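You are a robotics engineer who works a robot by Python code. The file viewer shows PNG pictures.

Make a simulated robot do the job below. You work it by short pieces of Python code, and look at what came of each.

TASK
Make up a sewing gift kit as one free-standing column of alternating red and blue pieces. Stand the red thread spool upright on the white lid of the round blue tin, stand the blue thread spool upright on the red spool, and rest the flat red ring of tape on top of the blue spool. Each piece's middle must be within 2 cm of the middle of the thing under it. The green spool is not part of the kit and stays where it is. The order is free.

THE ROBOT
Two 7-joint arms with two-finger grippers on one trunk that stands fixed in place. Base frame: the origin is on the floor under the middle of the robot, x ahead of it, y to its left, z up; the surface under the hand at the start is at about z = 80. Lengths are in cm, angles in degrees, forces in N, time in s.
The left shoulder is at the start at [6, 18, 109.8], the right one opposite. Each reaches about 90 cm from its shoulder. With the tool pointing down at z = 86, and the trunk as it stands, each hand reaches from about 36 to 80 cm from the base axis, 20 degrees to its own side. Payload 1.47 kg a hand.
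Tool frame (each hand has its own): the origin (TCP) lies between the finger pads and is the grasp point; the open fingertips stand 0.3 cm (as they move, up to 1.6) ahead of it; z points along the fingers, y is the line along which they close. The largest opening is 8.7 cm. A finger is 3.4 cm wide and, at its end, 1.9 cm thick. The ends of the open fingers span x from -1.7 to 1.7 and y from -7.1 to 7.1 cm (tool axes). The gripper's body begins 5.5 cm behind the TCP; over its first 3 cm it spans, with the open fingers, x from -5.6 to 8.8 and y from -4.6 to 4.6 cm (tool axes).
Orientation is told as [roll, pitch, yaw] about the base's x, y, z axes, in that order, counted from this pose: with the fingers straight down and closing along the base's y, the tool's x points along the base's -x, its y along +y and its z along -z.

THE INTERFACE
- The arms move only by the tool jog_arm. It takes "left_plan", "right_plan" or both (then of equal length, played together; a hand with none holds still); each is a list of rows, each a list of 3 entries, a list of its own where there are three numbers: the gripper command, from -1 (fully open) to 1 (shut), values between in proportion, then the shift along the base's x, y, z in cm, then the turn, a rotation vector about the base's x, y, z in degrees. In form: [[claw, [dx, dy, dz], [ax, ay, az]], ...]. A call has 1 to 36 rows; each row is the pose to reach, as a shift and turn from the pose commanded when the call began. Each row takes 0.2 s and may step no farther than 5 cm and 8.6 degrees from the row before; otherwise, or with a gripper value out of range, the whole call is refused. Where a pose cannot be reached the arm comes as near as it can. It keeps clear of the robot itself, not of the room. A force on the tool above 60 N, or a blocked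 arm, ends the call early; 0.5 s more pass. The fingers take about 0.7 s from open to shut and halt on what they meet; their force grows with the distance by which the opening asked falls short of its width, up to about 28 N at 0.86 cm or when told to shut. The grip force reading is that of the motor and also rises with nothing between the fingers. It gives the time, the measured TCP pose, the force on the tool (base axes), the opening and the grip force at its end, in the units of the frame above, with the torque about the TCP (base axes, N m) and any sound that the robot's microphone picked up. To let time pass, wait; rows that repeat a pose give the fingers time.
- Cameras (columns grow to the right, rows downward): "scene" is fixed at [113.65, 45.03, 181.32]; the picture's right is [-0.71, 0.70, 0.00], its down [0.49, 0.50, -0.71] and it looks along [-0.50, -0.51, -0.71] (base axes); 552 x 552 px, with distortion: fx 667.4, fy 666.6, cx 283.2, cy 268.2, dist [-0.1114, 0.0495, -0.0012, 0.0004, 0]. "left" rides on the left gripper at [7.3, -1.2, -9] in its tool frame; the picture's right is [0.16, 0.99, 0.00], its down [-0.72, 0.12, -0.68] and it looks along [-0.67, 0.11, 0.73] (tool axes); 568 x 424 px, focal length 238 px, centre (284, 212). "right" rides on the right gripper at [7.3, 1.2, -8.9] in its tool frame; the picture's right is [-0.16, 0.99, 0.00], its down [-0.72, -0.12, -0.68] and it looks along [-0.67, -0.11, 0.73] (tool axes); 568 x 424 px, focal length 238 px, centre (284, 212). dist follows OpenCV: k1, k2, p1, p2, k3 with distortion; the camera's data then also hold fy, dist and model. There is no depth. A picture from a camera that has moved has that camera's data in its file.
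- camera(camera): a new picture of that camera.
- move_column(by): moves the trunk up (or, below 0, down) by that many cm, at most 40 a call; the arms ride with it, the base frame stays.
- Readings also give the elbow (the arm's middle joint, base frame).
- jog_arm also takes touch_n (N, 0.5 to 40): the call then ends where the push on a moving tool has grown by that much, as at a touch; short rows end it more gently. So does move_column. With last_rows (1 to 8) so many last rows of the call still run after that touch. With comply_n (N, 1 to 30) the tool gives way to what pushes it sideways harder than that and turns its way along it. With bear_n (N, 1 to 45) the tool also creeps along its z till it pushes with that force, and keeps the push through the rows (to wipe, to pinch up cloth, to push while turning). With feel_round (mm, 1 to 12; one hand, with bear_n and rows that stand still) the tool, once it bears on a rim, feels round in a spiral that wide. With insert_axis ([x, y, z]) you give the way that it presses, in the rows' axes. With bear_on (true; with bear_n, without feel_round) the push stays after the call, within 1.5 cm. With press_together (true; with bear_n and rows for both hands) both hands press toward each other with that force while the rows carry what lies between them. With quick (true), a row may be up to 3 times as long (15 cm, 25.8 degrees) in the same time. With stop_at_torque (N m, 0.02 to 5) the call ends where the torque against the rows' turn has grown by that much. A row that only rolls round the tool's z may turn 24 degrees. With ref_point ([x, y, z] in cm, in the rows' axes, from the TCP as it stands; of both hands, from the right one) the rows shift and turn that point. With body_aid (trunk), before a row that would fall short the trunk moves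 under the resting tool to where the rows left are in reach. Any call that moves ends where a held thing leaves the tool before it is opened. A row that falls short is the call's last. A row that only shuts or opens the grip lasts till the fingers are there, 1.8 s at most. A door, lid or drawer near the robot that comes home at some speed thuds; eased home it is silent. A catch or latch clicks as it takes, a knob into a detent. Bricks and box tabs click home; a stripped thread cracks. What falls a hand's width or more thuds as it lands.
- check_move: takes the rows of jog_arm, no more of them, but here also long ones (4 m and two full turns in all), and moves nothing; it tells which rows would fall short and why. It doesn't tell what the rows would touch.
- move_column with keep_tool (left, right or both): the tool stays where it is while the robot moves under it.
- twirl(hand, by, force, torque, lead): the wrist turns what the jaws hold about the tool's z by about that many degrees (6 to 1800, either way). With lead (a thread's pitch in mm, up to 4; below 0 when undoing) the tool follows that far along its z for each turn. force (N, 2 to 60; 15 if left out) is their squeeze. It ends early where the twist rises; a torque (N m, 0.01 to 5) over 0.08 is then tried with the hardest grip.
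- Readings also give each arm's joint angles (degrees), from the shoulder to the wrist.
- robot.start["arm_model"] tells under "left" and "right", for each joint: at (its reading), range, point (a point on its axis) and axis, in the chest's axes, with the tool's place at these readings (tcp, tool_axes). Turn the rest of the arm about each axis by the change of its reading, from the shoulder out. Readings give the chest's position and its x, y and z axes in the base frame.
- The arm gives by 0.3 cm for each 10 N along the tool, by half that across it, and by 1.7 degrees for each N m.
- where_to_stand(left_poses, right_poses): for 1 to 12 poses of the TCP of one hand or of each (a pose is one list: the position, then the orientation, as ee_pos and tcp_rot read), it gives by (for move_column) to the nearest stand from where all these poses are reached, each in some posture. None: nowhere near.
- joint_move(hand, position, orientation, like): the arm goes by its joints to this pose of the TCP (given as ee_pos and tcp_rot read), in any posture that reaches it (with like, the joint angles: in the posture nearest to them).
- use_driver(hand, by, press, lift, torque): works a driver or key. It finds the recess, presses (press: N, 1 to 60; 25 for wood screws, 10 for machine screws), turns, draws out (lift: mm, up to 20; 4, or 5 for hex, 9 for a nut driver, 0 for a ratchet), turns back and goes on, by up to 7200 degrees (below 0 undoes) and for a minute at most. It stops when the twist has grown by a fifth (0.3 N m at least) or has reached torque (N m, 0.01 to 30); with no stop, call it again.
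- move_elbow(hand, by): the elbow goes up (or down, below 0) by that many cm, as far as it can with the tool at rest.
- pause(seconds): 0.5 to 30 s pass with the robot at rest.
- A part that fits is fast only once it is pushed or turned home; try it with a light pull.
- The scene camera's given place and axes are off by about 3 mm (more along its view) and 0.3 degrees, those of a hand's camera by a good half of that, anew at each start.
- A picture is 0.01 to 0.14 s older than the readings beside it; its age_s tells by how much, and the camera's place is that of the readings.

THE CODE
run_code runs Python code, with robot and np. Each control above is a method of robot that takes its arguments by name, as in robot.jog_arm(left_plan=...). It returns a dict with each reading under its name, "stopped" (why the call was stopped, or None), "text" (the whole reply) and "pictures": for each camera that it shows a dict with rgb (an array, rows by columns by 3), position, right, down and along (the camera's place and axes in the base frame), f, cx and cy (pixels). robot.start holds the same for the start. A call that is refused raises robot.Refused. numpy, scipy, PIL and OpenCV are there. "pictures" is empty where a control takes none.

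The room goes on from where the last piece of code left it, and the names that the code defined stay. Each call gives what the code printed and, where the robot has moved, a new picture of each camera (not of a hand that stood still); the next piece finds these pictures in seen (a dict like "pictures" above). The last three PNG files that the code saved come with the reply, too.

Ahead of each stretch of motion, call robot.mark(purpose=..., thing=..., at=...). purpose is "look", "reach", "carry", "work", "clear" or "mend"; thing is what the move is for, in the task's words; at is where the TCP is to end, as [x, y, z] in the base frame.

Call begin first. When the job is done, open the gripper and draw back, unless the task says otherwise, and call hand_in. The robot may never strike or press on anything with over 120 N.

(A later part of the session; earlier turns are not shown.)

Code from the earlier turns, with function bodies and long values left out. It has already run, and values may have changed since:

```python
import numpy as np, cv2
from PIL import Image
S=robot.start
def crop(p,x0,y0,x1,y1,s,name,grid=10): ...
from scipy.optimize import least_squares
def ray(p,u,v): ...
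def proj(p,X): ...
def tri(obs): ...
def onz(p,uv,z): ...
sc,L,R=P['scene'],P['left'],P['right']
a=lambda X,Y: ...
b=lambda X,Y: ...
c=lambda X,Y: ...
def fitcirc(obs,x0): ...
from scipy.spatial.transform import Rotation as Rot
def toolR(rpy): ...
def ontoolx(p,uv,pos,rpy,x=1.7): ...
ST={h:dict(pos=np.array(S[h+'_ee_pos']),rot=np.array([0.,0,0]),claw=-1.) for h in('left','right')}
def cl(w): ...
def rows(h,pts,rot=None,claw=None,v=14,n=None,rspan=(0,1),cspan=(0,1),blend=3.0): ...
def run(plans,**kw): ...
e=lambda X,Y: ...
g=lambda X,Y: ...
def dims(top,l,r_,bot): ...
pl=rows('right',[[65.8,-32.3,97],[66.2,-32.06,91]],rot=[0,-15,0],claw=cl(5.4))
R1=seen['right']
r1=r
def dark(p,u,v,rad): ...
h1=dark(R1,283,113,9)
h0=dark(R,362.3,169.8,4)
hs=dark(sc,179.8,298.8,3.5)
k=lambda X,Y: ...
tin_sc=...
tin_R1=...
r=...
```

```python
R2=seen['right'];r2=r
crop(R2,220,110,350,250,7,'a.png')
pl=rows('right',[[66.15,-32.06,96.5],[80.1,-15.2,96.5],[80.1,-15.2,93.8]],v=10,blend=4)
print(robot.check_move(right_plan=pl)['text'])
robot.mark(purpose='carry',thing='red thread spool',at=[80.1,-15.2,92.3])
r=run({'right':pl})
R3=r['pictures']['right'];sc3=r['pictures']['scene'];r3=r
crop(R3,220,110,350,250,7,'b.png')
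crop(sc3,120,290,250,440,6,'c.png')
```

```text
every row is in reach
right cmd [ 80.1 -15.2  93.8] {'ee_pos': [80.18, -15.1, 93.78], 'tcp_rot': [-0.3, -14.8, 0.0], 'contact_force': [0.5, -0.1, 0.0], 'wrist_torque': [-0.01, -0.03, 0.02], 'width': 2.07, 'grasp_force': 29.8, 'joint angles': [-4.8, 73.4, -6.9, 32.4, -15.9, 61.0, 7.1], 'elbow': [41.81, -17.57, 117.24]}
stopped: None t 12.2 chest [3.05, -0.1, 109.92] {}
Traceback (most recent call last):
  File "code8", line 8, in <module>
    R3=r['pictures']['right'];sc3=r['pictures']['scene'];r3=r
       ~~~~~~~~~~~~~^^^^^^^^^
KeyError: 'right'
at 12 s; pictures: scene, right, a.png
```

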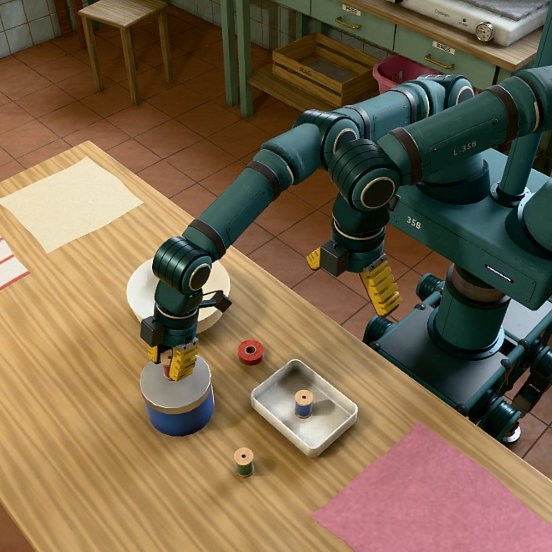

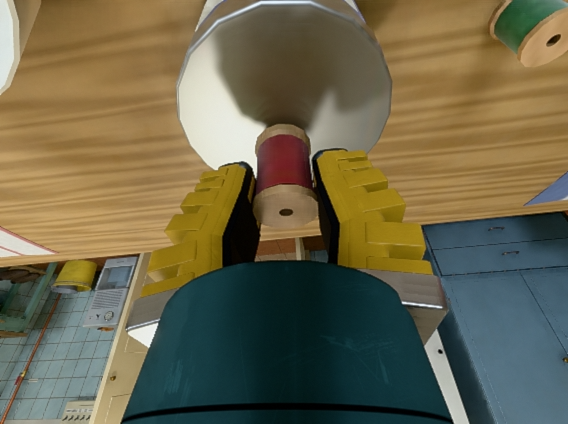

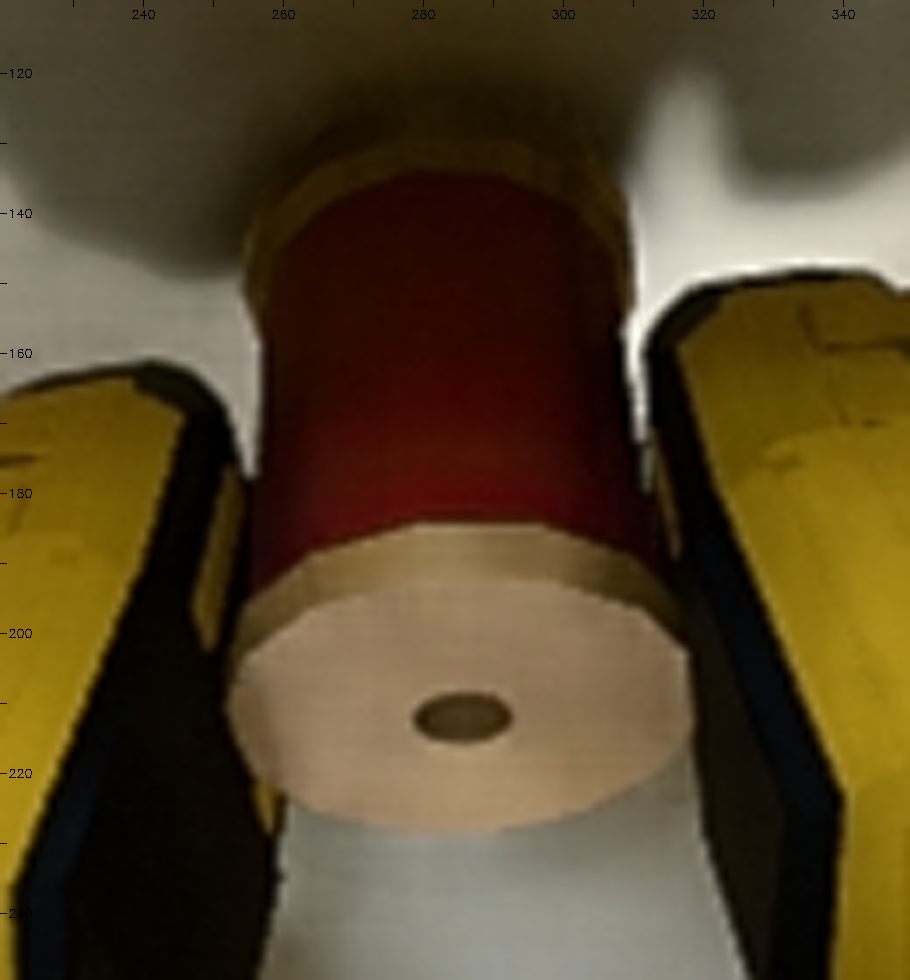

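```python
R3=seen['right'];sc3=seen['scene'];r3=r
crop(R3,220,110,350,250,7,'b.png')
crop(sc3,135,325,225,420,9,'c.png')
crop(R3,165,0,405,200,5,'a.png')
```

```text
at 12 s; pictures: b.png, c.png, a.png
```

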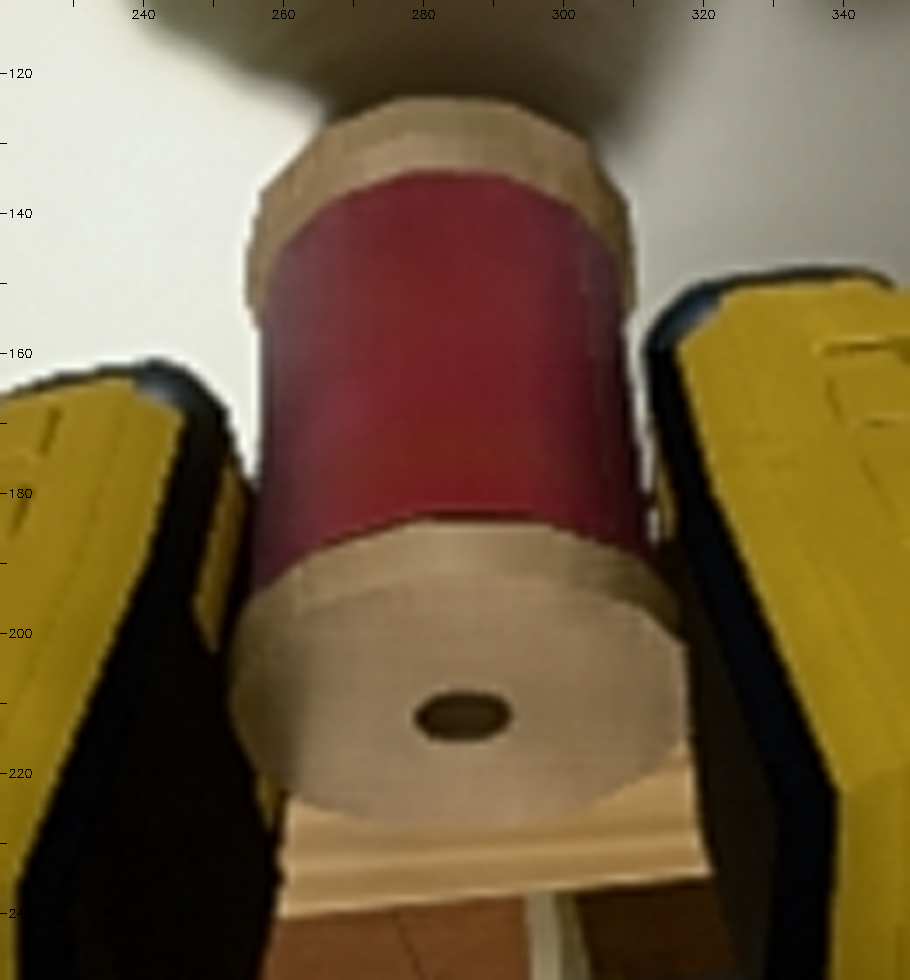

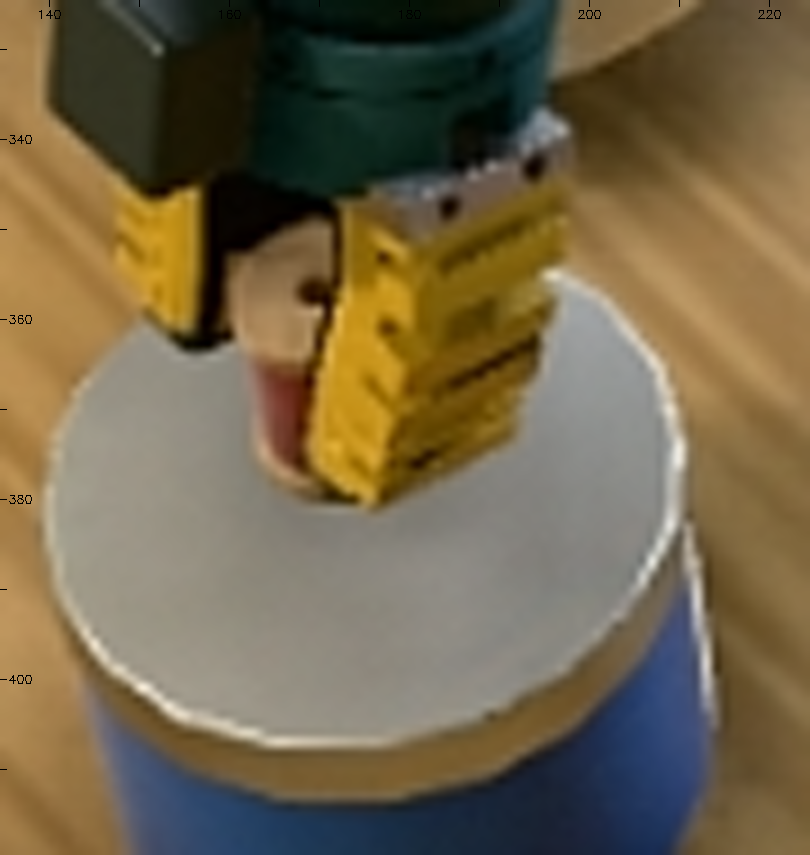

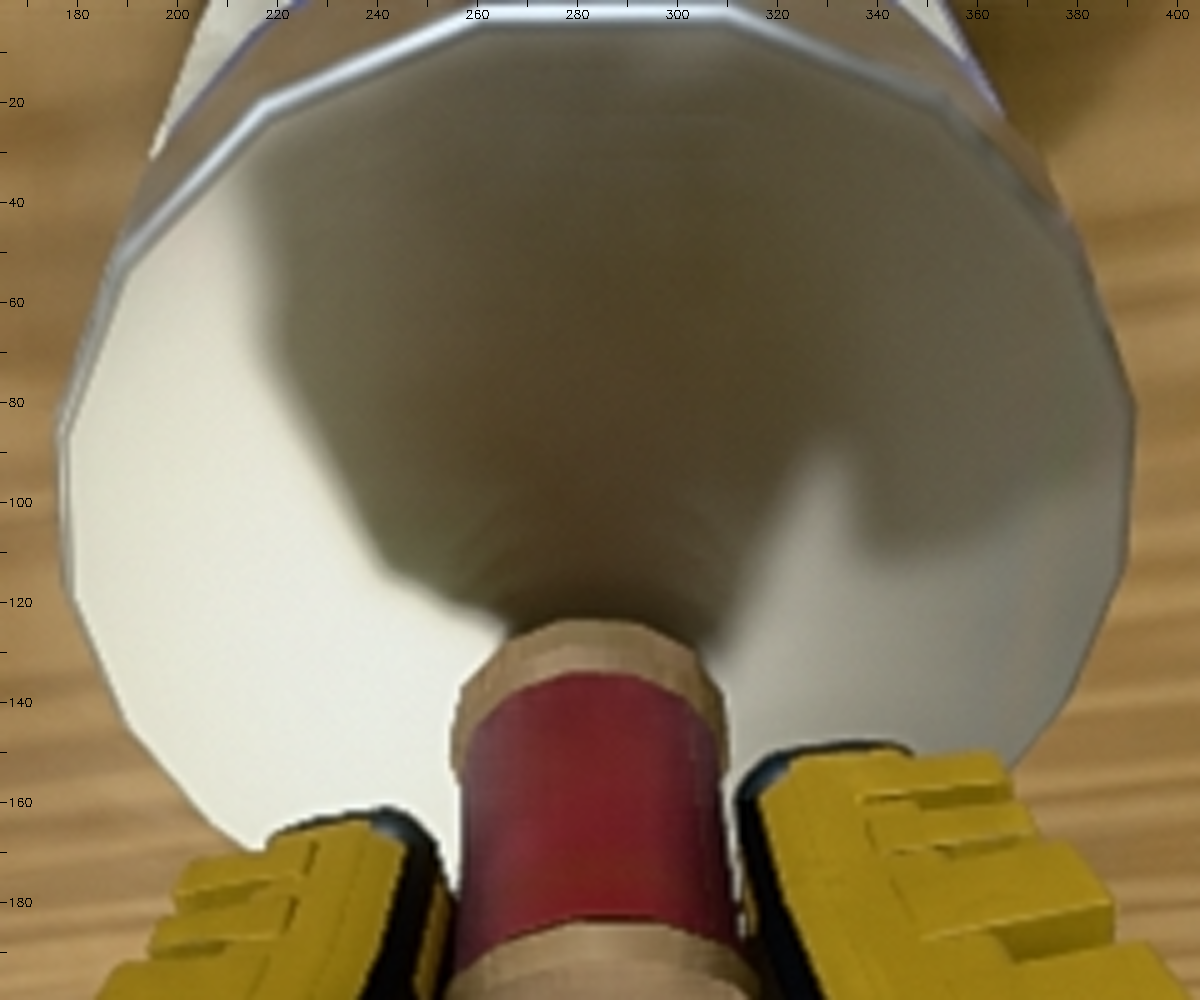

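```python
m=lambda X,Y:(165+X/5-.5,Y/5-.5)
tin_R3=[m(*q) for q in [(480,10),(260,105),(120,255),(60,430),(65,585),(127,725),(195,812),(735,10),(940,100),(1075,250),(1132,410),(1123,560),(1070,700)]]
print('tin',fitcirc([(sc,tin_sc),(R1,tin_R1),(R3,tin_R3)],[80,-15,88,6]))
print('tin',fitcirc([(R1,tin_R1),(R3,tin_R3)],[80,-15,88,6]))
n_=lambda X,Y:(220+X/7-.5,110+Y/7-.5)
top=tri([(R3,n_(463,716)),(sc3,(135+313/9-.5,325+291/9-.5))]);print(top)
def circ_fixed_r(p,pts,rad,x0):
    def f(q): return [np.linalg.norm((lambda o,d:o+d*(q[2]-o[2])/d[2])(*ray(p,*uv))[:2]-q[:2])-rad for uv in pts]
    s=least_squares(f,x0);return s.x.round(2),np.round(s.fun,2)
def circ_fixed_z(p,pts,z):
    Q=np.array([onz(p,uv,z)[:2] for uv in pts])
    s=least_squares(lambda q:np.linalg.norm(Q-q[:2],axis=1)-q[2],[*Q.mean(0),1.5]);return s.x.round(2),np.round(s.fun,2)
zt=top[0][2]
print('top',circ_fixed_z(R3,[n_(*q) for q in [(230,700),(245,655),(320,603),(430,574),(540,577),(640,605),(686,648),(685,745),(590,805),(470,828),(330,812)]],zt))
for hh in (4.2,4.4):
  print('bot',hh,circ_fixed_z(R3,[n_(*q) for q in [(260,195),(322,127),(412,96),(510,99),(585,140),(628,205)]],zt-hh))
```

```text
tin (array([ 80.11, -15.05,  88.83,   6.03]), array([ 0.17,  0.27,  0.41,  0.14, -0.15, -0.31, -0.21, -0.12, -0.06,
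       -0.14, -0.19, -0.01, -0.09,  0.19,  0.18,  0.14,  0.12, -0.01,
        0.06,  0.05,  0.13,  0.05, -0.04,  0.05,  0.  , -0.06, -0.16,
       -0.21, -0.31, -0.28,  0.09,  0.1 ,  0.09,  0.08,  0.03,  0.02]))
tin (array([ 80.11, -14.91,  88.8 ,   6.04]), array([-0.04,  0.18,  0.14,  0.06,  0.03, -0.1 , -0.01,  0.03,  0.16,
        0.13,  0.08,  0.02,  0.02,  0.  , -0.05, -0.08, -0.15, -0.12,
        0.02, -0.  , -0.04, -0.06, -0.12, -0.1 ]))
(array([ 80.34, -15.3 ,  94.44]), [np.float64(0.24), np.float64(0.24)])
top (array([ 80.1 , -15.06,   1.57]), array([-0.01,  0.02,  0.  ,  0.  , -0.01,  0.01, -0.01,  0.02, -0.01,
       -0.01,  0.01]))
bot 4.2 (array([ 79.92, -15.05,   1.51]), array([-0.  ,  0.  , -0.01,  0.01, -0.  ,  0.  ]))
bot 4.4 (array([ 80.1 , -15.07,   1.54]), array([ 0.  , -0.  , -0.01,  0.01, -0.  , -0.  ]))
at 12 s; pictures: none, as the robot has not moved
```

```python
pl=[[1,[0,min(.08,.02*i),-z],[0,0,0]] for i,z in enumerate([.25,.55,.8,1.0,1.15,1.28,1.4,1.5,1.6,1.7,1.8,1.9],1)]
r=run({'right':pl},touch_n=2.5)
```

```text
right cmd [ 80.08 -15.24  92.5 ] {'ee_pos': [80.08, -15.24, 92.5], 'tcp_rot': [-0.3, -14.8, 0.0], 'contact_force': [-0.8, -1.4, 0.7], 'wrist_torque': [-0.01, 0.01, 0.0], 'width': 2.07, 'grasp_force': 29.8, 'joint angles': [-4.5, 74.2, -7.0, 32.8, -15.9, 59.8, 7.2], 'elbow': [42.06, -17.61, 116.53]}
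stopped: stopped in row 9 (right hand): the force on the tool changed by as much as was asked; the commanded pose now lies on the row's line, as far along as the tool got t 14.5 chest [3.02, -0.1, 109.92] {}
at 14 s; pictures: scene, right
```

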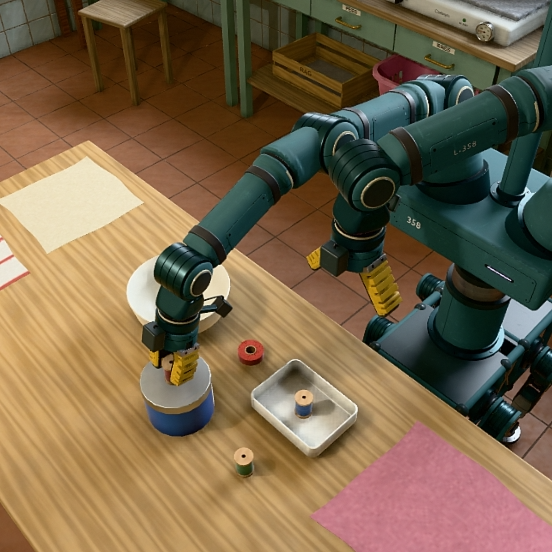

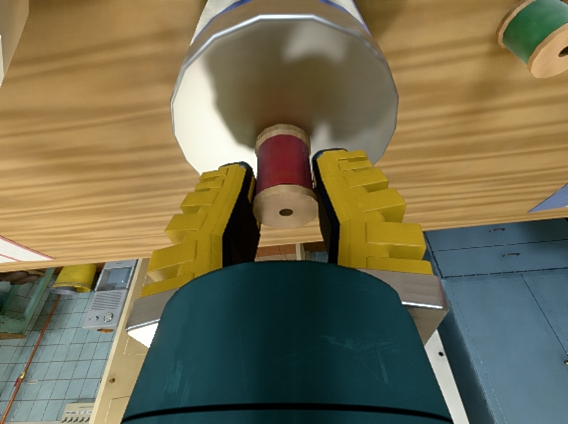

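```python
robot.mark(purpose='clear',thing='red thread spool',at=[80.1,-15.2,92.5])
r=run({'right':[[c_,[0,0,0],[0,0,0]] for c_ in (0.5,0.2,cl(5.6))]})
assert r['right_width']>5
pr=rows('right',[[78.6,-15.24,98.5],[63,-26,96]],claw=cl(7.0),cspan=(.4,1),n=18,blend=3)
pl=rows('left',[[63.2,1.4,96],[64.6,0.8,90]],rot=[0,-40,-24],claw=cl(5.4),n=18)
ck=robot.check_move(right_plan=pr,left_plan=pl)['text'];print(ck)
assert 'every row' in ck
robot.mark(purpose='reach',thing='blue thread spool',at=[65.0,0.6,83.4])
r=run({'right':pr,'left':pl})
```

```text
right cmd [ 80.08 -15.24  92.5 ] {'ee_pos': [80.07, -15.24, 92.49], 'tcp_rot': [-0.2, -14.8, 0.0], 'contact_force': [-0.2, 0.4, 0.4], 'mean force': [-0.02, -0.45, 0.09], 'wrist_torque': [0.01, 0.01, 0.02], 'width': 5.75, 'grasp_force': 3.9, 'joint angles': [-4.5, 74.2, -7.0, 32.8, -15.9, 59.8, 7.2], 'elbow': [42.06, -17.61, 116.53]}
stopped: None t 15.4 chest [3.03, -0.1, 109.92] {}
every row is in reach
right cmd [ 63. -26.  96.] {'ee_pos': [63.0, -25.96, 96.0], 'tcp_rot': [0.0, -15.2, 0.0], 'contact_force': [-0.2, 0.4, -0.8], 'wrist_torque': [0.0, 0.02, -0.04], 'width': 6.89, 'grasp_force': 3.1, 'joint angles': [-2.0, 37.4, -11.7, 95.2, -20.1, 31.7, 6.6], 'elbow': [31.02, -27.08, 135.04]}
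left cmd [64.6  0.8 90. ] {'ee_pos': [64.67, 0.91, 89.95], 'tcp_rot': [0.3, -40.0, -24.1], 'contact_force': [-0.5, -0.2, 1.0], 'wrist_torque': [0.01, -0.02, -0.02], 'width': 5.58, 'grasp_force': 3.4, 'joint angles': [-30.4, 54.5, -24.8, 104.0, -32.3, -12.1, 24.5], 'elbow': [34.11, 10.5, 132.13]}
stopped: None t 19.5 chest [3.03, -0.1, 109.92] {}
at 19 s; pictures: scene, right, left
```

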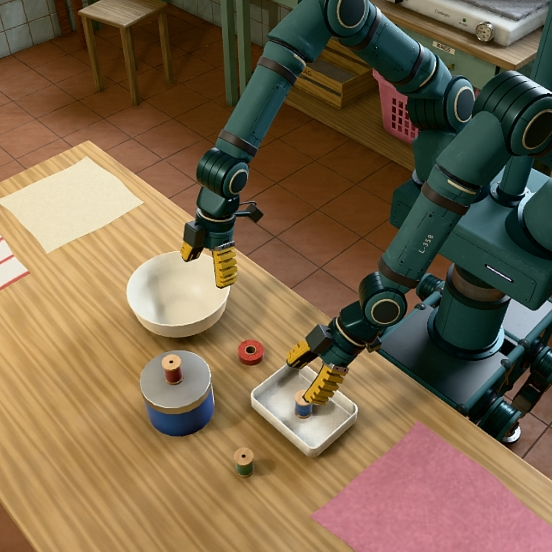

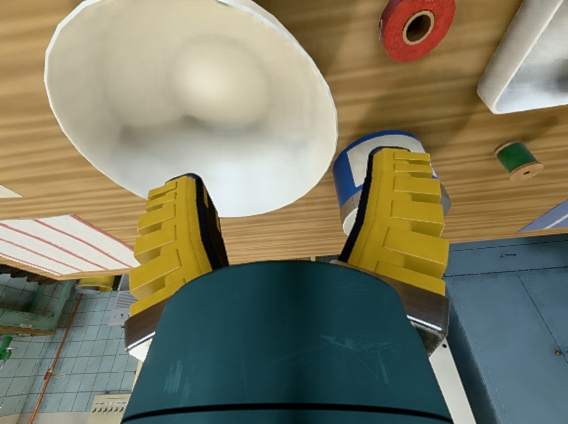

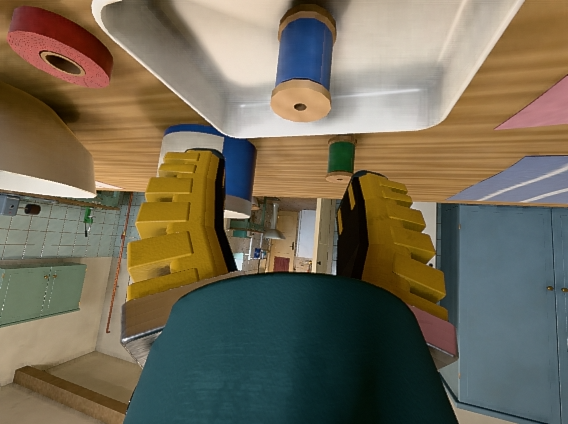

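```python
L4=seen['left'];R4=seen['right'];sc4=seen['scene'];r4=r
crop(L4,250,0,360,135,7,'a.png')
crop(L4,190,135,400,290,5,'b.png')
crop(sc4,135,335,225,440,9,'c.png')
hb=dark(L4,300.5,106.5,8);hb0=dark(L,246.5,85.4,4.5);hbs=dark(sc,303.4,396.6,4)
print(hb,hb0,hbs)
print(tri([(L4,hb),(sc,hbs)]),tri([(L4,hb),(L,hb0)]),tri([(L4,hb),(sc,hbs),(L,hb0)]))
for uv in [(224,158),(222,225),(234,270),(353,178),(364,240),(360,278)]:
    print(uv,ontoolx(L4,uv,r['left_ee_pos'],r['left_tcp_rot']))
print('tray',tri([(L4,(232,135)),(L,b(797,455)),(sc,a(546,620))]),tri([(L4,(437,123)),(L,b(1168,506)),(sc,a(790,834))]))
hrs=dark(sc4,171,361,4);print('red top',onz(sc4,hrs,93.25))
print('tape',tri([(L4,(62.5,63.5)),(R4,(418.5,27.5)),(sc,a(542,439))]))
```

```text
(np.float64(299.345938880375), np.float64(106.37422999489169)) (np.float64(246.5465562170293), np.float64(85.48009576068303)) (np.float64(303.5607548246798), np.float64(396.73438125285014))
(array([65.35,  0.82, 84.71]), [np.float64(0.11), np.float64(0.11)]) (array([64.8 ,  0.94, 84.99]), [np.float64(0.14), np.float64(0.14)]) (array([65.13,  0.79, 84.65]), [np.float64(0.21), np.float64(0.2), np.float64(0.27)])
(224, 158) [ 1.7  -3.    0.21]
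(222, 225) [ 1.7  -2.35 -3.71]
(234, 270) [ 1.7  -1.73 -5.29]
(353, 178) [1.7  2.78 0.01]
(364, 240) [ 1.7   2.34 -3.7 ]
(360, 278) [ 1.7   1.84 -5.19]
tray (array([70.81, -6.72, 83.24]), [np.float64(0.21), np.float64(0.2), np.float64(0.05)]) (array([70.58,  8.48, 83.26]), [np.float64(0.37), np.float64(0.24), np.float64(0.45)])
red top [ 80.31 -15.5   93.25]
tape (array([ 63.13, -15.14,  81.64]), [np.float64(0.12), np.float64(0.23), np.float64(0.27)])
at 19 s; pictures: a.png, b.png, c.png
```

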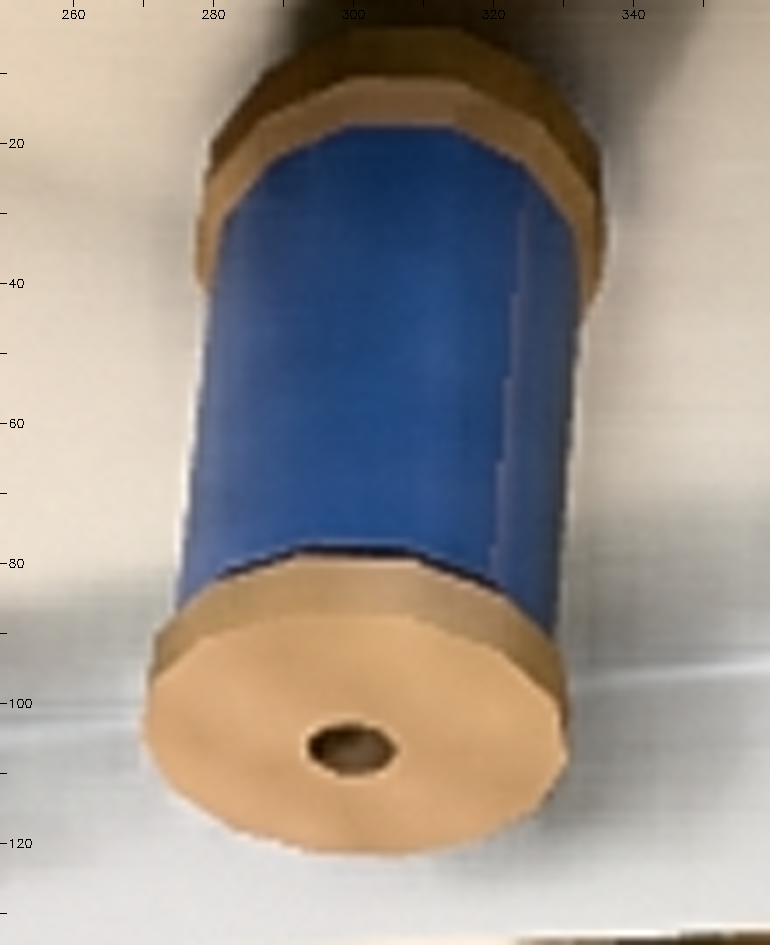

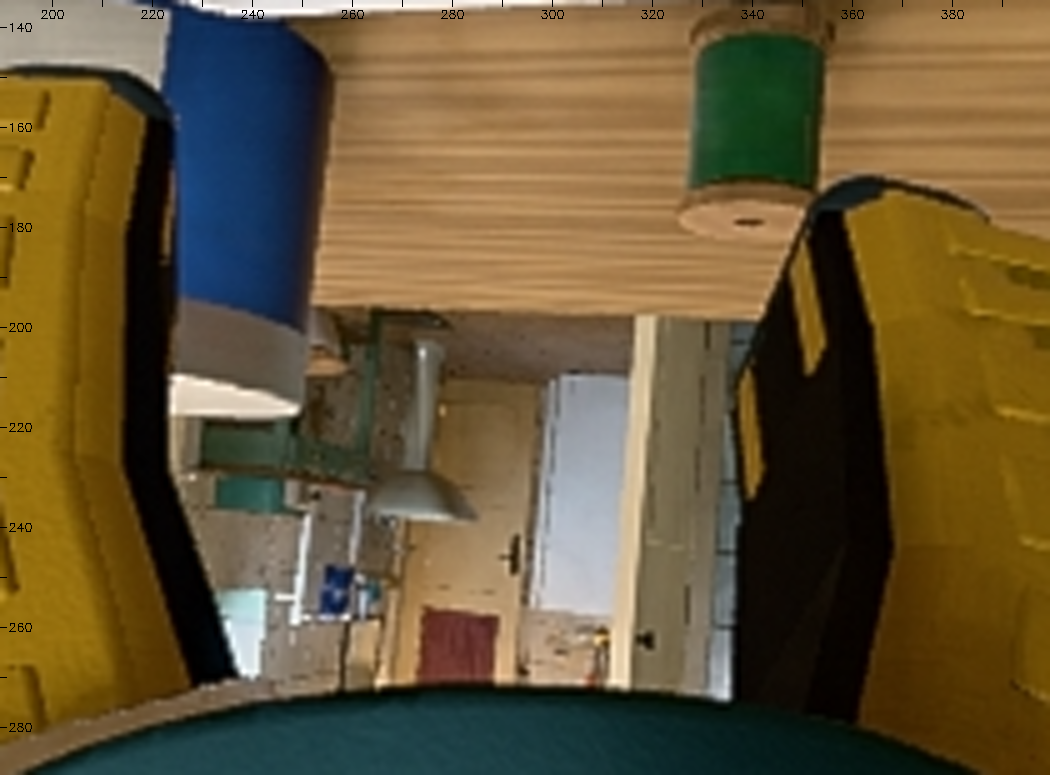

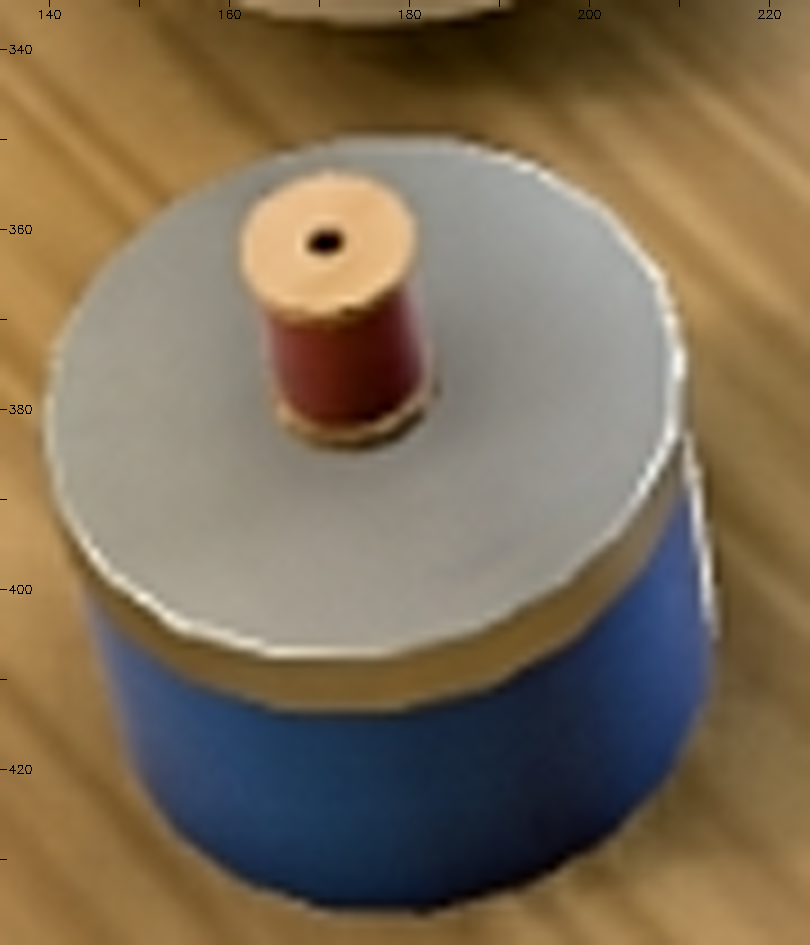

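```python
q_=lambda X,Y:(250+X/7-.5,Y/7-.5)
OBS={'red0':[('s',sc,hs),('r',R,h0),('r',R1,(180+515/5-.5,40+364/5-.5))],
'blue':[('s',sc,hbs),('l',L,hb0),('l',L4,q_(352,749))],
'green':[('s',sc,dark(sc,243,455.6,4)),('l',L,dark(L,247.9,171.1,3)),('r',R,c(1005,510)),('r',R3,dark(R3,553,40,11)),('r',R4,dark(R4,526,172,4)),('l',L4,(190+749/5-.5,135+222/5-.5))],
'tape':[('s',sc,e(179,138)),('l',L,b(546,177)),('r',R,c(719,195)),('l',L4,(62.5,63.5)),('r',R4,(418.5,27.5))],
'redh':[('r',R3,n_(463,716)),('s',sc3,(135+313/9-.5,325+291/9-.5))]}
def adj(p,d):
    p=dict(p);M=np.stack([p['right'],p['down'],p['along']],1)
    p['position']=p['position']+M@d[:3];M=M@Rot.from_rotvec(d[3:],degrees=True).as_matrix()
    p['right'],p['down'],p['along']=M.T;return p
blue_top=[q_(*z) for z in [(143,725),(152,680),(205,635),(300,613),(405,617),(500,650),(555,700),(568,750),(535,815),(450,848),(370,855),(270,835),(185,790)]]
red_top=[n_(*q) for q in [(230,700),(245,655),(320,603),(430,574),(540,577),(640,605),(686,648),(685,745),(590,805),(470,828),(330,812)]]
names=list(OBS)
def oz(p,uv,z):
    o,d=ray(p,*uv);return o+d*(z-o[2])/d[2]
def tx(p,uv,pos,rpy,x=1.7):
    o,d=ray(p,*uv);M=toolR(rpy);o=M.T@(o-np.array(pos));d=M.T@d
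    return o+d*(x-o[0])/d[0]
def F(x):
    D={'s':x[0:6],'l':x[6:12],'r':x[12:18]};rad=x[18];X=dict(zip(names,x[19:].reshape(-1,3)));res=[]
    for n in names:
        for cam,p,uv in OBS[n]: res+=list((proj(adj(p,D[cam]),X[n])[0]-uv)/(.4 if cam=='s' else .8))
    res+=[(np.linalg.norm(oz(adj(L4,D['l']),uv,X['blue'][2])-X['blue'])-rad)/.04 for uv in blue_top]
    res+=[(np.linalg.norm(oz(adj(R3,D['r']),uv,X['redh'][2])-X['redh'])-rad)/.04 for uv in red_top]
    res.append(np.mean([tx(adj(L4,D['l']),uv,r4['left_ee_pos'],r4['left_tcp_rot'])[1] for uv in [(224,158),(222,225),(353,178),(364,240)]])/.08)
    res.append(np.mean([tx(adj(R1,D['r']),uv,r1['right_ee_pos'],r1['right_tcp_rot'])[1] for uv in [(221,172),(209,235),(347,155),(356,220)]])/.08)
    res.append((X['redh'][1]-r3['right_ee_pos'][1])/.05)
    res+=list(x[:6]/[.3,.3,.5,.3,.3,.3])+list(x[6:18]/.2)
    return res
x0=np.r_[np.zeros(18),1.57,np.concatenate([tri([(p,uv) for _,p,uv in OBS[n]])[0] for n in names])]
s=least_squares(F,x0);x=s.x;D={'s':x[0:6],'l':x[6:12],'r':x[12:18]}
print({k_:v.round(2) for k_,v in D.items()},x[18],dict(zip(names,x[19:].reshape(-1,3).round(2))),np.round(s.fun,1))
print('red on lid',onz(adj(sc4,D['s']),hrs,x[-1]-1.28))
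```

```text
{'s': array([ 0.14,  0.09, -0.06,  0.07,  0.09, -0.03]), 'l': array([-0.03,  0.02,  0.14, -0.31,  0.19, -0.1 ]), 'r': array([-0.05,  0.28, -0.12,  0.04, -0.04,  0.  ])} 1.5800118779272152 {'red0': array([ 66.15, -32.02,  84.96]), 'blue': array([65.15,  1.04, 84.97]), 'green': array([80.12,  1.96, 84.51]), 'tape': array([ 63.13, -14.97,  81.86]), 'redh': array([ 80.19, -15.14,  94.71])} [-0.7 -0.5 -0.7  0.   0.6 -0.3  0.4  0.   1.1  0.9  0.5 -0.3 -0.6 -0.1
  0.   0.4 -0.3 -0.7  0.5  0.3  0.2 -0.2 -0.3 -0.7  0.1 -0.1  0.8  0.3
  0.  -0.1 -0.4 -0.1 -0.1  0.4  0.4 -0.   0.8  0.6  0.3  0.8  0.7 -0.5
 -0.4 -0.2 -0.2 -0.2  1.4  0.5  0.2 -1.4 -1.  -0.5  0.4  0.   0.  -0.3
  0.4 -0.3  0.5 -0.2 -0.4  0.2 -0.7  1.6 -0.8  0.5  0.3 -0.1  0.2  0.3
 -0.1 -0.1  0.1  0.7 -1.6  0.9 -0.5 -0.2  1.4 -0.6  0.2 -0.2  0. ]
red on lid [ 80.12 -15.18  93.43]
at 19 s; pictures: none, as the robot has not moved
```

```python
pl=rows('left',[[65.1,0.93,87],[65.1,0.93,83.7]],v=5)
print(robot.check_move(left_plan=pl)['text'])
r=run({'left':pl},touch_n=6)
if not r['stopped']:
    r=run({'left':[[1,[0,0,0],[0,0,0]]]})
```

```text
every row is in reach
left cmd [65.1   0.93 83.7 ] {'ee_pos': [65.12, 0.99, 83.75], 'tcp_rot': [0.3, -40.0, -24.1], 'contact_force': [0.8, 0.7, 1.2], 'wrist_torque': [0.02, 0.01, 0.02], 'width': 5.58, 'grasp_force': 3.8, 'joint angles': [-28.7, 63.4, -26.2, 100.5, -29.2, -17.9, 23.4], 'elbow': [36.74, 8.63, 127.45]}
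stopped: None t 22.6 chest [3.03, -0.1, 109.92] {}
left cmd [65.1   0.93 83.7 ] {'ee_pos': [65.06, 0.97, 83.75], 'tcp_rot': [0.3, -40.0, -24.1], 'contact_force': [-1.3, 0.4, 3.1], 'mean force': [-0.15, 0.1, 0.75], 'wrist_torque': [0.0, 0.06, 0.0], 'width': 2.44, 'grasp_force': 29.5, 'joint angles': [-28.7, 63.3, -26.1, 100.5, -29.2, -17.8, 23.4], 'elbow': [36.78, 8.43, 127.97]}
stopped: None t 23.4 chest [3.0, -0.09, 109.92] {}
at 23 s; pictures: scene, left
```

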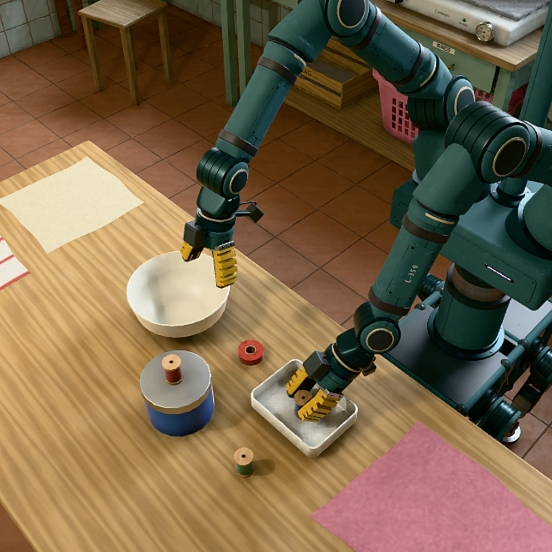

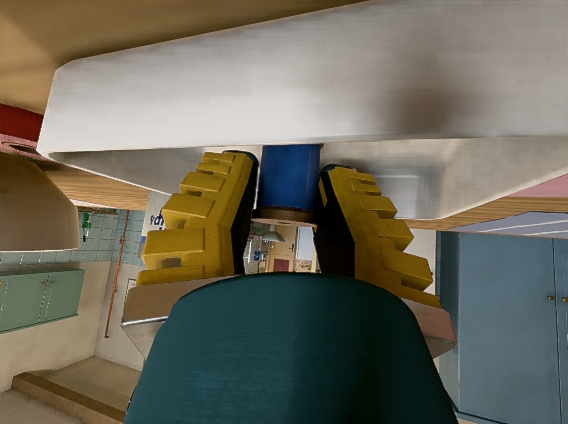

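```python
L5=seen['left'];r5=r
pl=rows('left',[[65.1,0.93,92],[71.5,-6,99.6],[80.05,-15.2,99.6],[80.05,-15.2,98.2]],v=10,blend=4)
ck=robot.check_move(left_plan=pl)['text'];print(ck)
assert 'every row' in ck
robot.mark(purpose='carry',thing='blue thread spool',at=[80.1,-15.2,96.7])
r=run({'left':pl})
```

```text
every row is in reach
left cmd [ 80.05 -15.2   98.2 ] {'ee_pos': [80.1, -15.13, 98.21], 'tcp_rot': [0.1, -40.3, -24.2], 'contact_force': [-0.3, 0.6, 0.3], 'wrist_torque': [0.0, 0.0, 0.0], 'width': 2.27, 'grasp_force': 29.9, 'joint angles': [-22.2, 78.3, 4.6, 36.1, -32.0, 35.6, 12.4], 'elbow': [39.51, 5.85, 118.1]}
stopped: None t 27.2 chest [3.03, -0.1, 109.88] {}
at 27 s; pictures: scene, left
```

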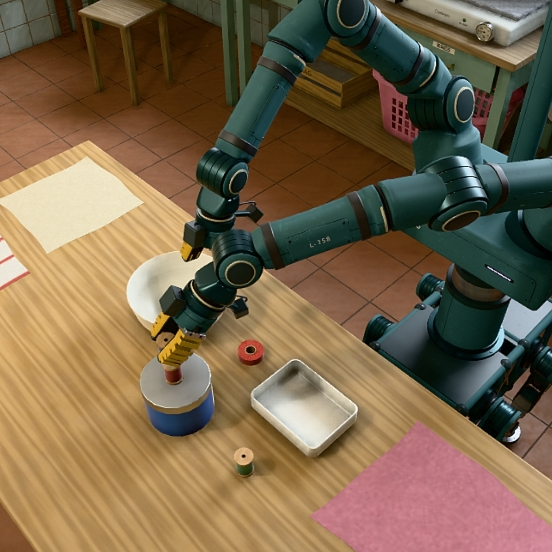

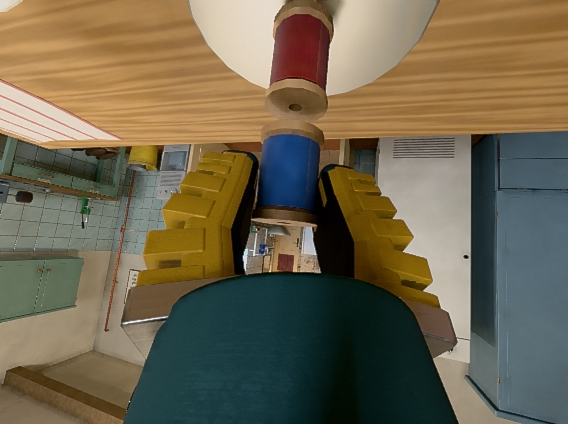

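```python
L6=seen['left'];sc6=seen['scene'];r6=r
def over(p,box,s,circs,name):
    x0,y0,x1,y1=box
    im=cv2.resize(p['rgb'][y0:y1,x0:x1],None,fx=s,fy=s,interpolation=cv2.INTER_CUBIC)
    im=(255*(im/255.)**.7).astype(np.uint8).copy()
    t=np.linspace(0,2*np.pi,48)
    for (cx,cy,cz,rad) in circs:
        uv=proj(p,np.stack([cx+rad*np.cos(t),cy+rad*np.sin(t),cz+0*t],1))
        for u,v in uv: cv2.circle(im,(int((u-x0+.5)*s),int((v-y0+.5)*s)),1,(0,255,0),-1)
    Image.fromarray(im).save(name)
C=[(80.12,-15.18,93.43,1.58),(80.12,-15.18,89.03,1.58),(80.19,-15.1,99.4,1.58),(80.19,-15.1,95.0,1.58)]
over(adj(L6,D['l']),(235,70,345,240),7,C,'a.png')
over(adj(sc6,D['s']),(140,315,215,395),12,C,'b.png')
over(adj(L5,D['l']),(235,130,345,240),7,[(65.15,1.0,84.95,1.58)],'c.png')
```

```text
at 27 s; pictures: a.png, b.png, c.png
```

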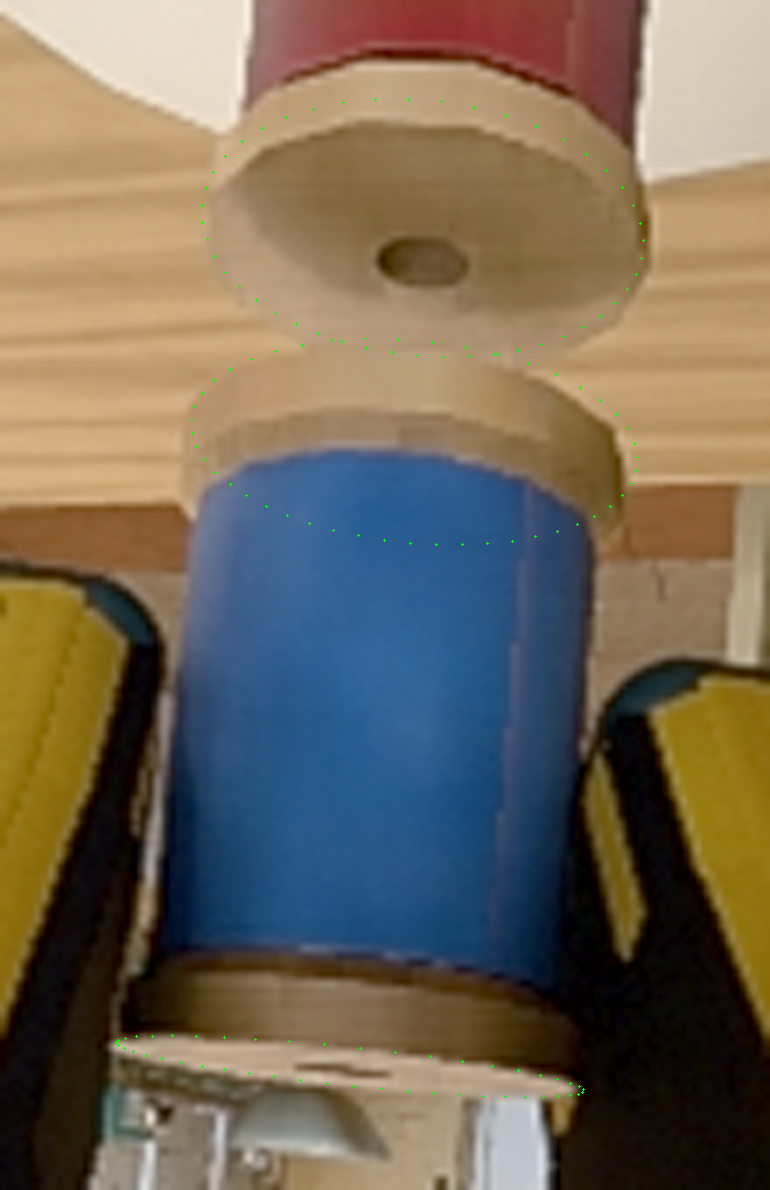

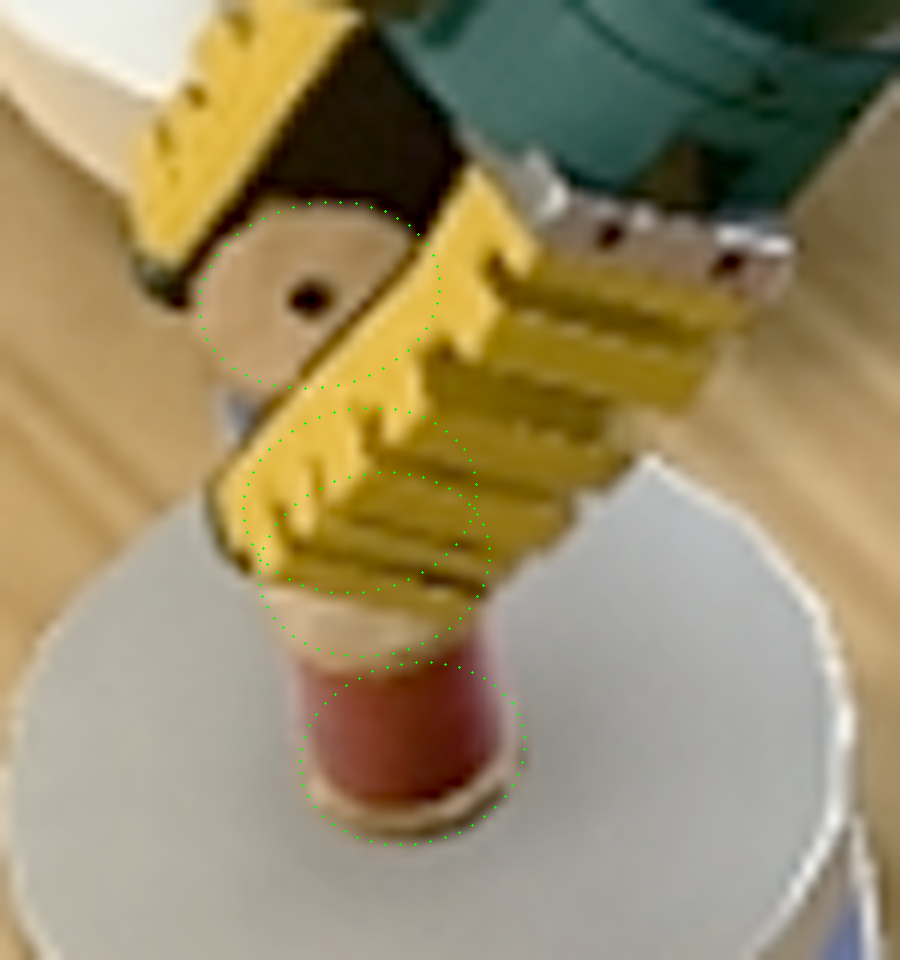

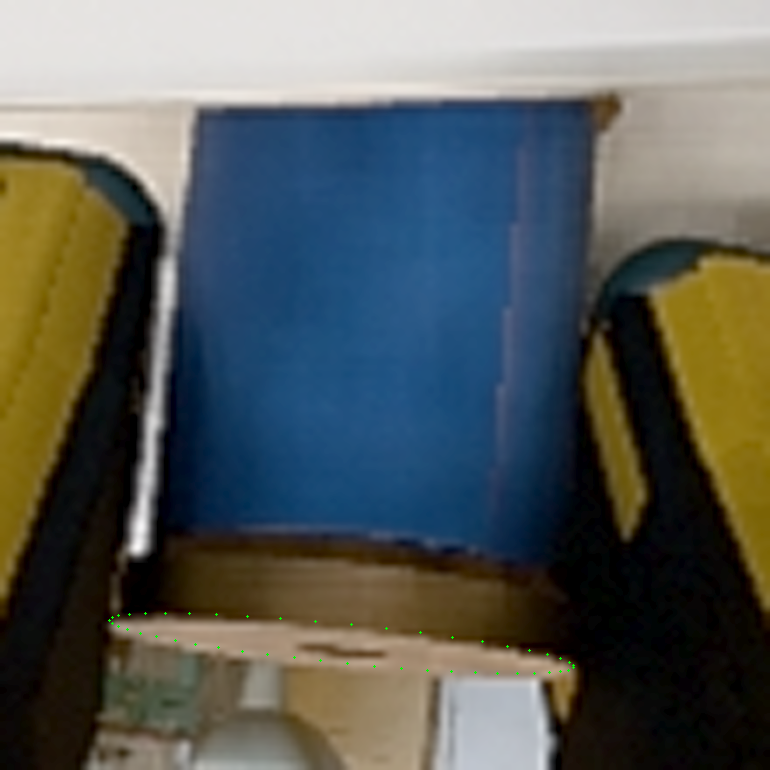

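```python
w_=lambda X,Y:(235+X/7-.5,70+Y/7-.5)
La=adj(L6,D['l']);sa=adj(sc,D['s'])
rt=tri([(La,w_(423,262)),(sa,hrs)]);bt=tri([(La,w_(343,1070)),(sa,(140+310/12-.5,315+298/12-.5))])
print(rt,bt)
dxy=rt[0][:2]-bt[0][:2];gap=bt[0][2]-4.42-rt[0][2];print(dxy,gap)
assert np.linalg.norm(dxy)<.5 and 1.1<gap<1.8
pl=[[1,[float(dxy[0]*min(1,i/3)),float(dxy[1]*min(1,i/3)),-z],[0,0,0]] for i,z in enumerate([.25,.55,.85,1.1,1.25,1.38,1.5,1.6,1.7,1.8,1.9,2.0],1)]
r=run({'left':pl},touch_n=2.5)
```

```text
(array([ 80.15, -15.14,  93.53]), [np.float64(0.02), np.float64(0.02)]) (array([ 80.31, -15.17,  99.39]), [np.float64(0.02), np.float64(0.02)])
[-0.16  0.03] 1.4399999999999977
left cmd [ 79.87 -15.06  96.74] {'ee_pos': [79.87, -15.06, 96.74], 'tcp_rot': [0.1, -40.3, -24.3], 'contact_force': [0.5, 0.4, 0.0], 'wrist_torque': [0.02, -0.01, -0.01], 'width': 2.27, 'grasp_force': 29.9, 'joint angles': [-22.1, 78.4, 3.7, 38.3, -32.3, 33.4, 13.6], 'elbow': [39.66, 6.01, 117.93]}
stopped: stopped in row 9 (left hand): the force on the tool changed by as much as was asked; the commanded pose now lies on the row's line, as far along as the tool got t 29.6 chest [3.02, -0.1, 109.88] {}
at 30 s; pictures: scene, left
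```

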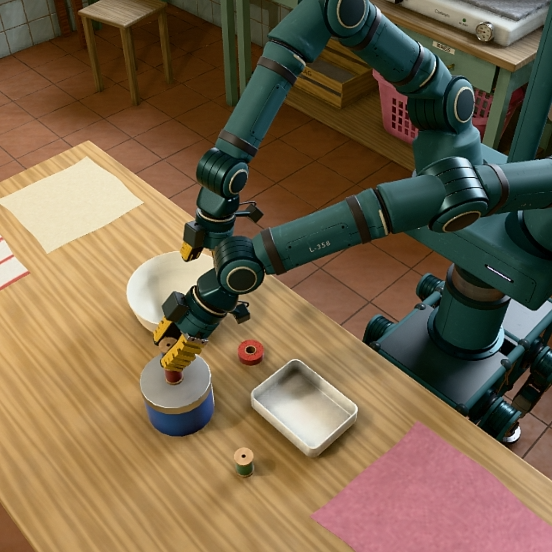

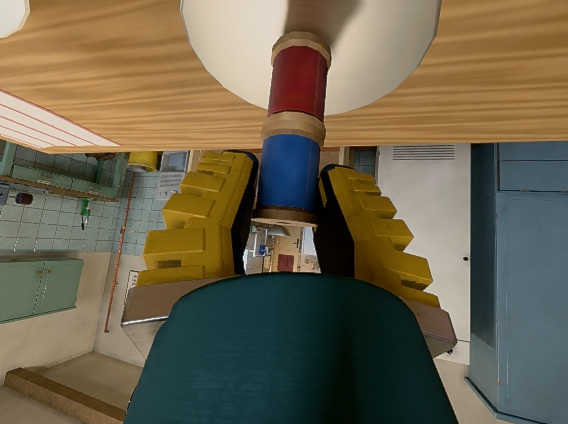

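```python
robot.mark(purpose='clear',thing='blue thread spool',at=[60,12,104])
r=run({'left':[[c_,[0,0,0],[0,0,0]] for c_ in (0.55,0.4,0.25,0.05,cl(5.8))]})
```

```text
left cmd [ 79.87 -15.06  96.74] {'ee_pos': [79.96, -15.17, 96.62], 'tcp_rot': [0.2, -40.3, -24.3], 'contact_force': [0.2, 0.5, 0.7], 'mean force': [0.08, -0.11, -0.01], 'wrist_torque': [0.0, 0.0, 0.0], 'width': 5.92, 'grasp_force': 3.2, 'joint angles': [-22.1, 78.5, 3.7, 38.3, -32.3, 33.3, 13.6], 'elbow': [39.7, 6.06, 118.27]}
stopped: None t 30.9 chest [3.03, -0.1, 109.88] {}
at 31 s; pictures: scene, left
```

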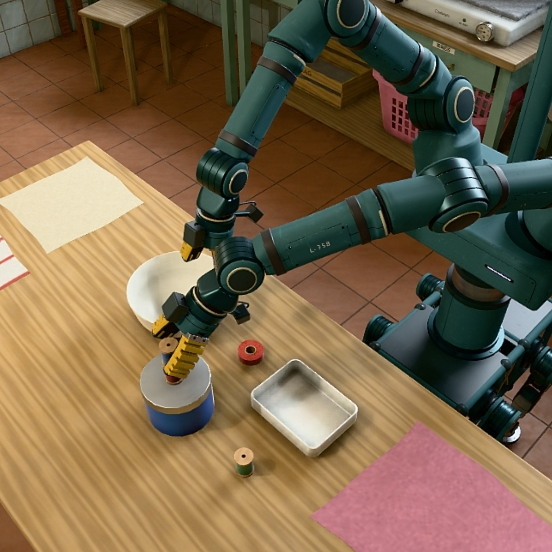

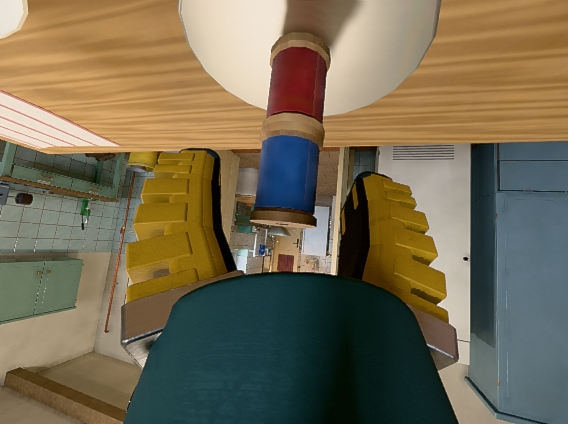

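```python
L7=seen['left'];sc7=seen['scene']
Ra=adj(R4,D['r'])
for uv in [(430,153),(440,180),(449,240),(150,192),(133,250),(395,146)]:
    print(uv,tx(Ra,uv,r4['right_ee_pos'],r4['right_tcp_rot']).round(2))
print(robot.check_move(right_plan=[[0,list(np.array([79.9,-15.2,103])-ST['right']['pos']),[0,0,0]]],left_plan=[[0,list(np.array([60,12,104])-ST['left']['pos']),[0,0,0]]])['text'])
pl=rows('left',[[75.2,-13.0,102.8],[60,12,104]],n=16,blend=3)
pr=rows('right',[[62.9,-15,94.5],[62.9,-15,87]],claw=cl(6.4),n=11,cspan=(0,.4),blend=3.5)
pr=[[ST['right']['claw'],[0,0,0],[0,0,0]]]*8+pr
pl=pl+[pl[-1]]*(len(pr)-len(pl))
ck=robot.check_move(right_plan=pr,left_plan=pl)['text'];print(ck)
assert 'every row' in ck
robot.mark(purpose='reach',thing='red ring of tape',at=[62.9,-15.0,82.2])
r=run({'right':pr,'left':pl})
```

```text
(430, 153) [ 1.7   6.18 -0.66]
(440, 180) [ 1.7   5.77 -2.39]
(449, 240) [ 1.7   4.84 -4.94]
(150, 192) [ 1.7  -5.67 -0.75]
(133, 250) [ 1.7  -4.8  -4.09]
(395, 146) [1.7  5.15 0.24]
every row is in reach
every row is in reach
right cmd [ 62.9 -15.   87. ] {'ee_pos': [62.8, -15.08, 86.99], 'tcp_rot': [0.1, -15.1, 0.0], 'contact_force': [-0.5, -0.1, 0.9], 'wrist_torque': [0.0, 0.0, 0.01], 'width': 6.54, 'grasp_force': 3.1, 'joint angles': [-13.5, 50.6, -16.7, 97.1, -21.8, 20.7, 21.2], 'elbow': [36.14, -19.26, 130.99]}
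left cmd [ 60.  12. 104.] {'ee_pos': [59.93, 11.88, 104.04], 'tcp_rot': [0.2, -40.3, -24.3], 'contact_force': [-0.2, -0.3, 0.2], 'wrist_torque': [-0.03, 0.03, -0.04], 'width': 5.92, 'grasp_force': 3.5, 'joint angles': [-8.0, 24.7, -3.2, 115.9, -39.0, 4.5, 12.8], 'elbow': [24.49, 26.43, 140.09]}
stopped: None t 35.2 chest [3.03, -0.11, 109.89] {}
at 35 s; pictures: scene, right, left
```

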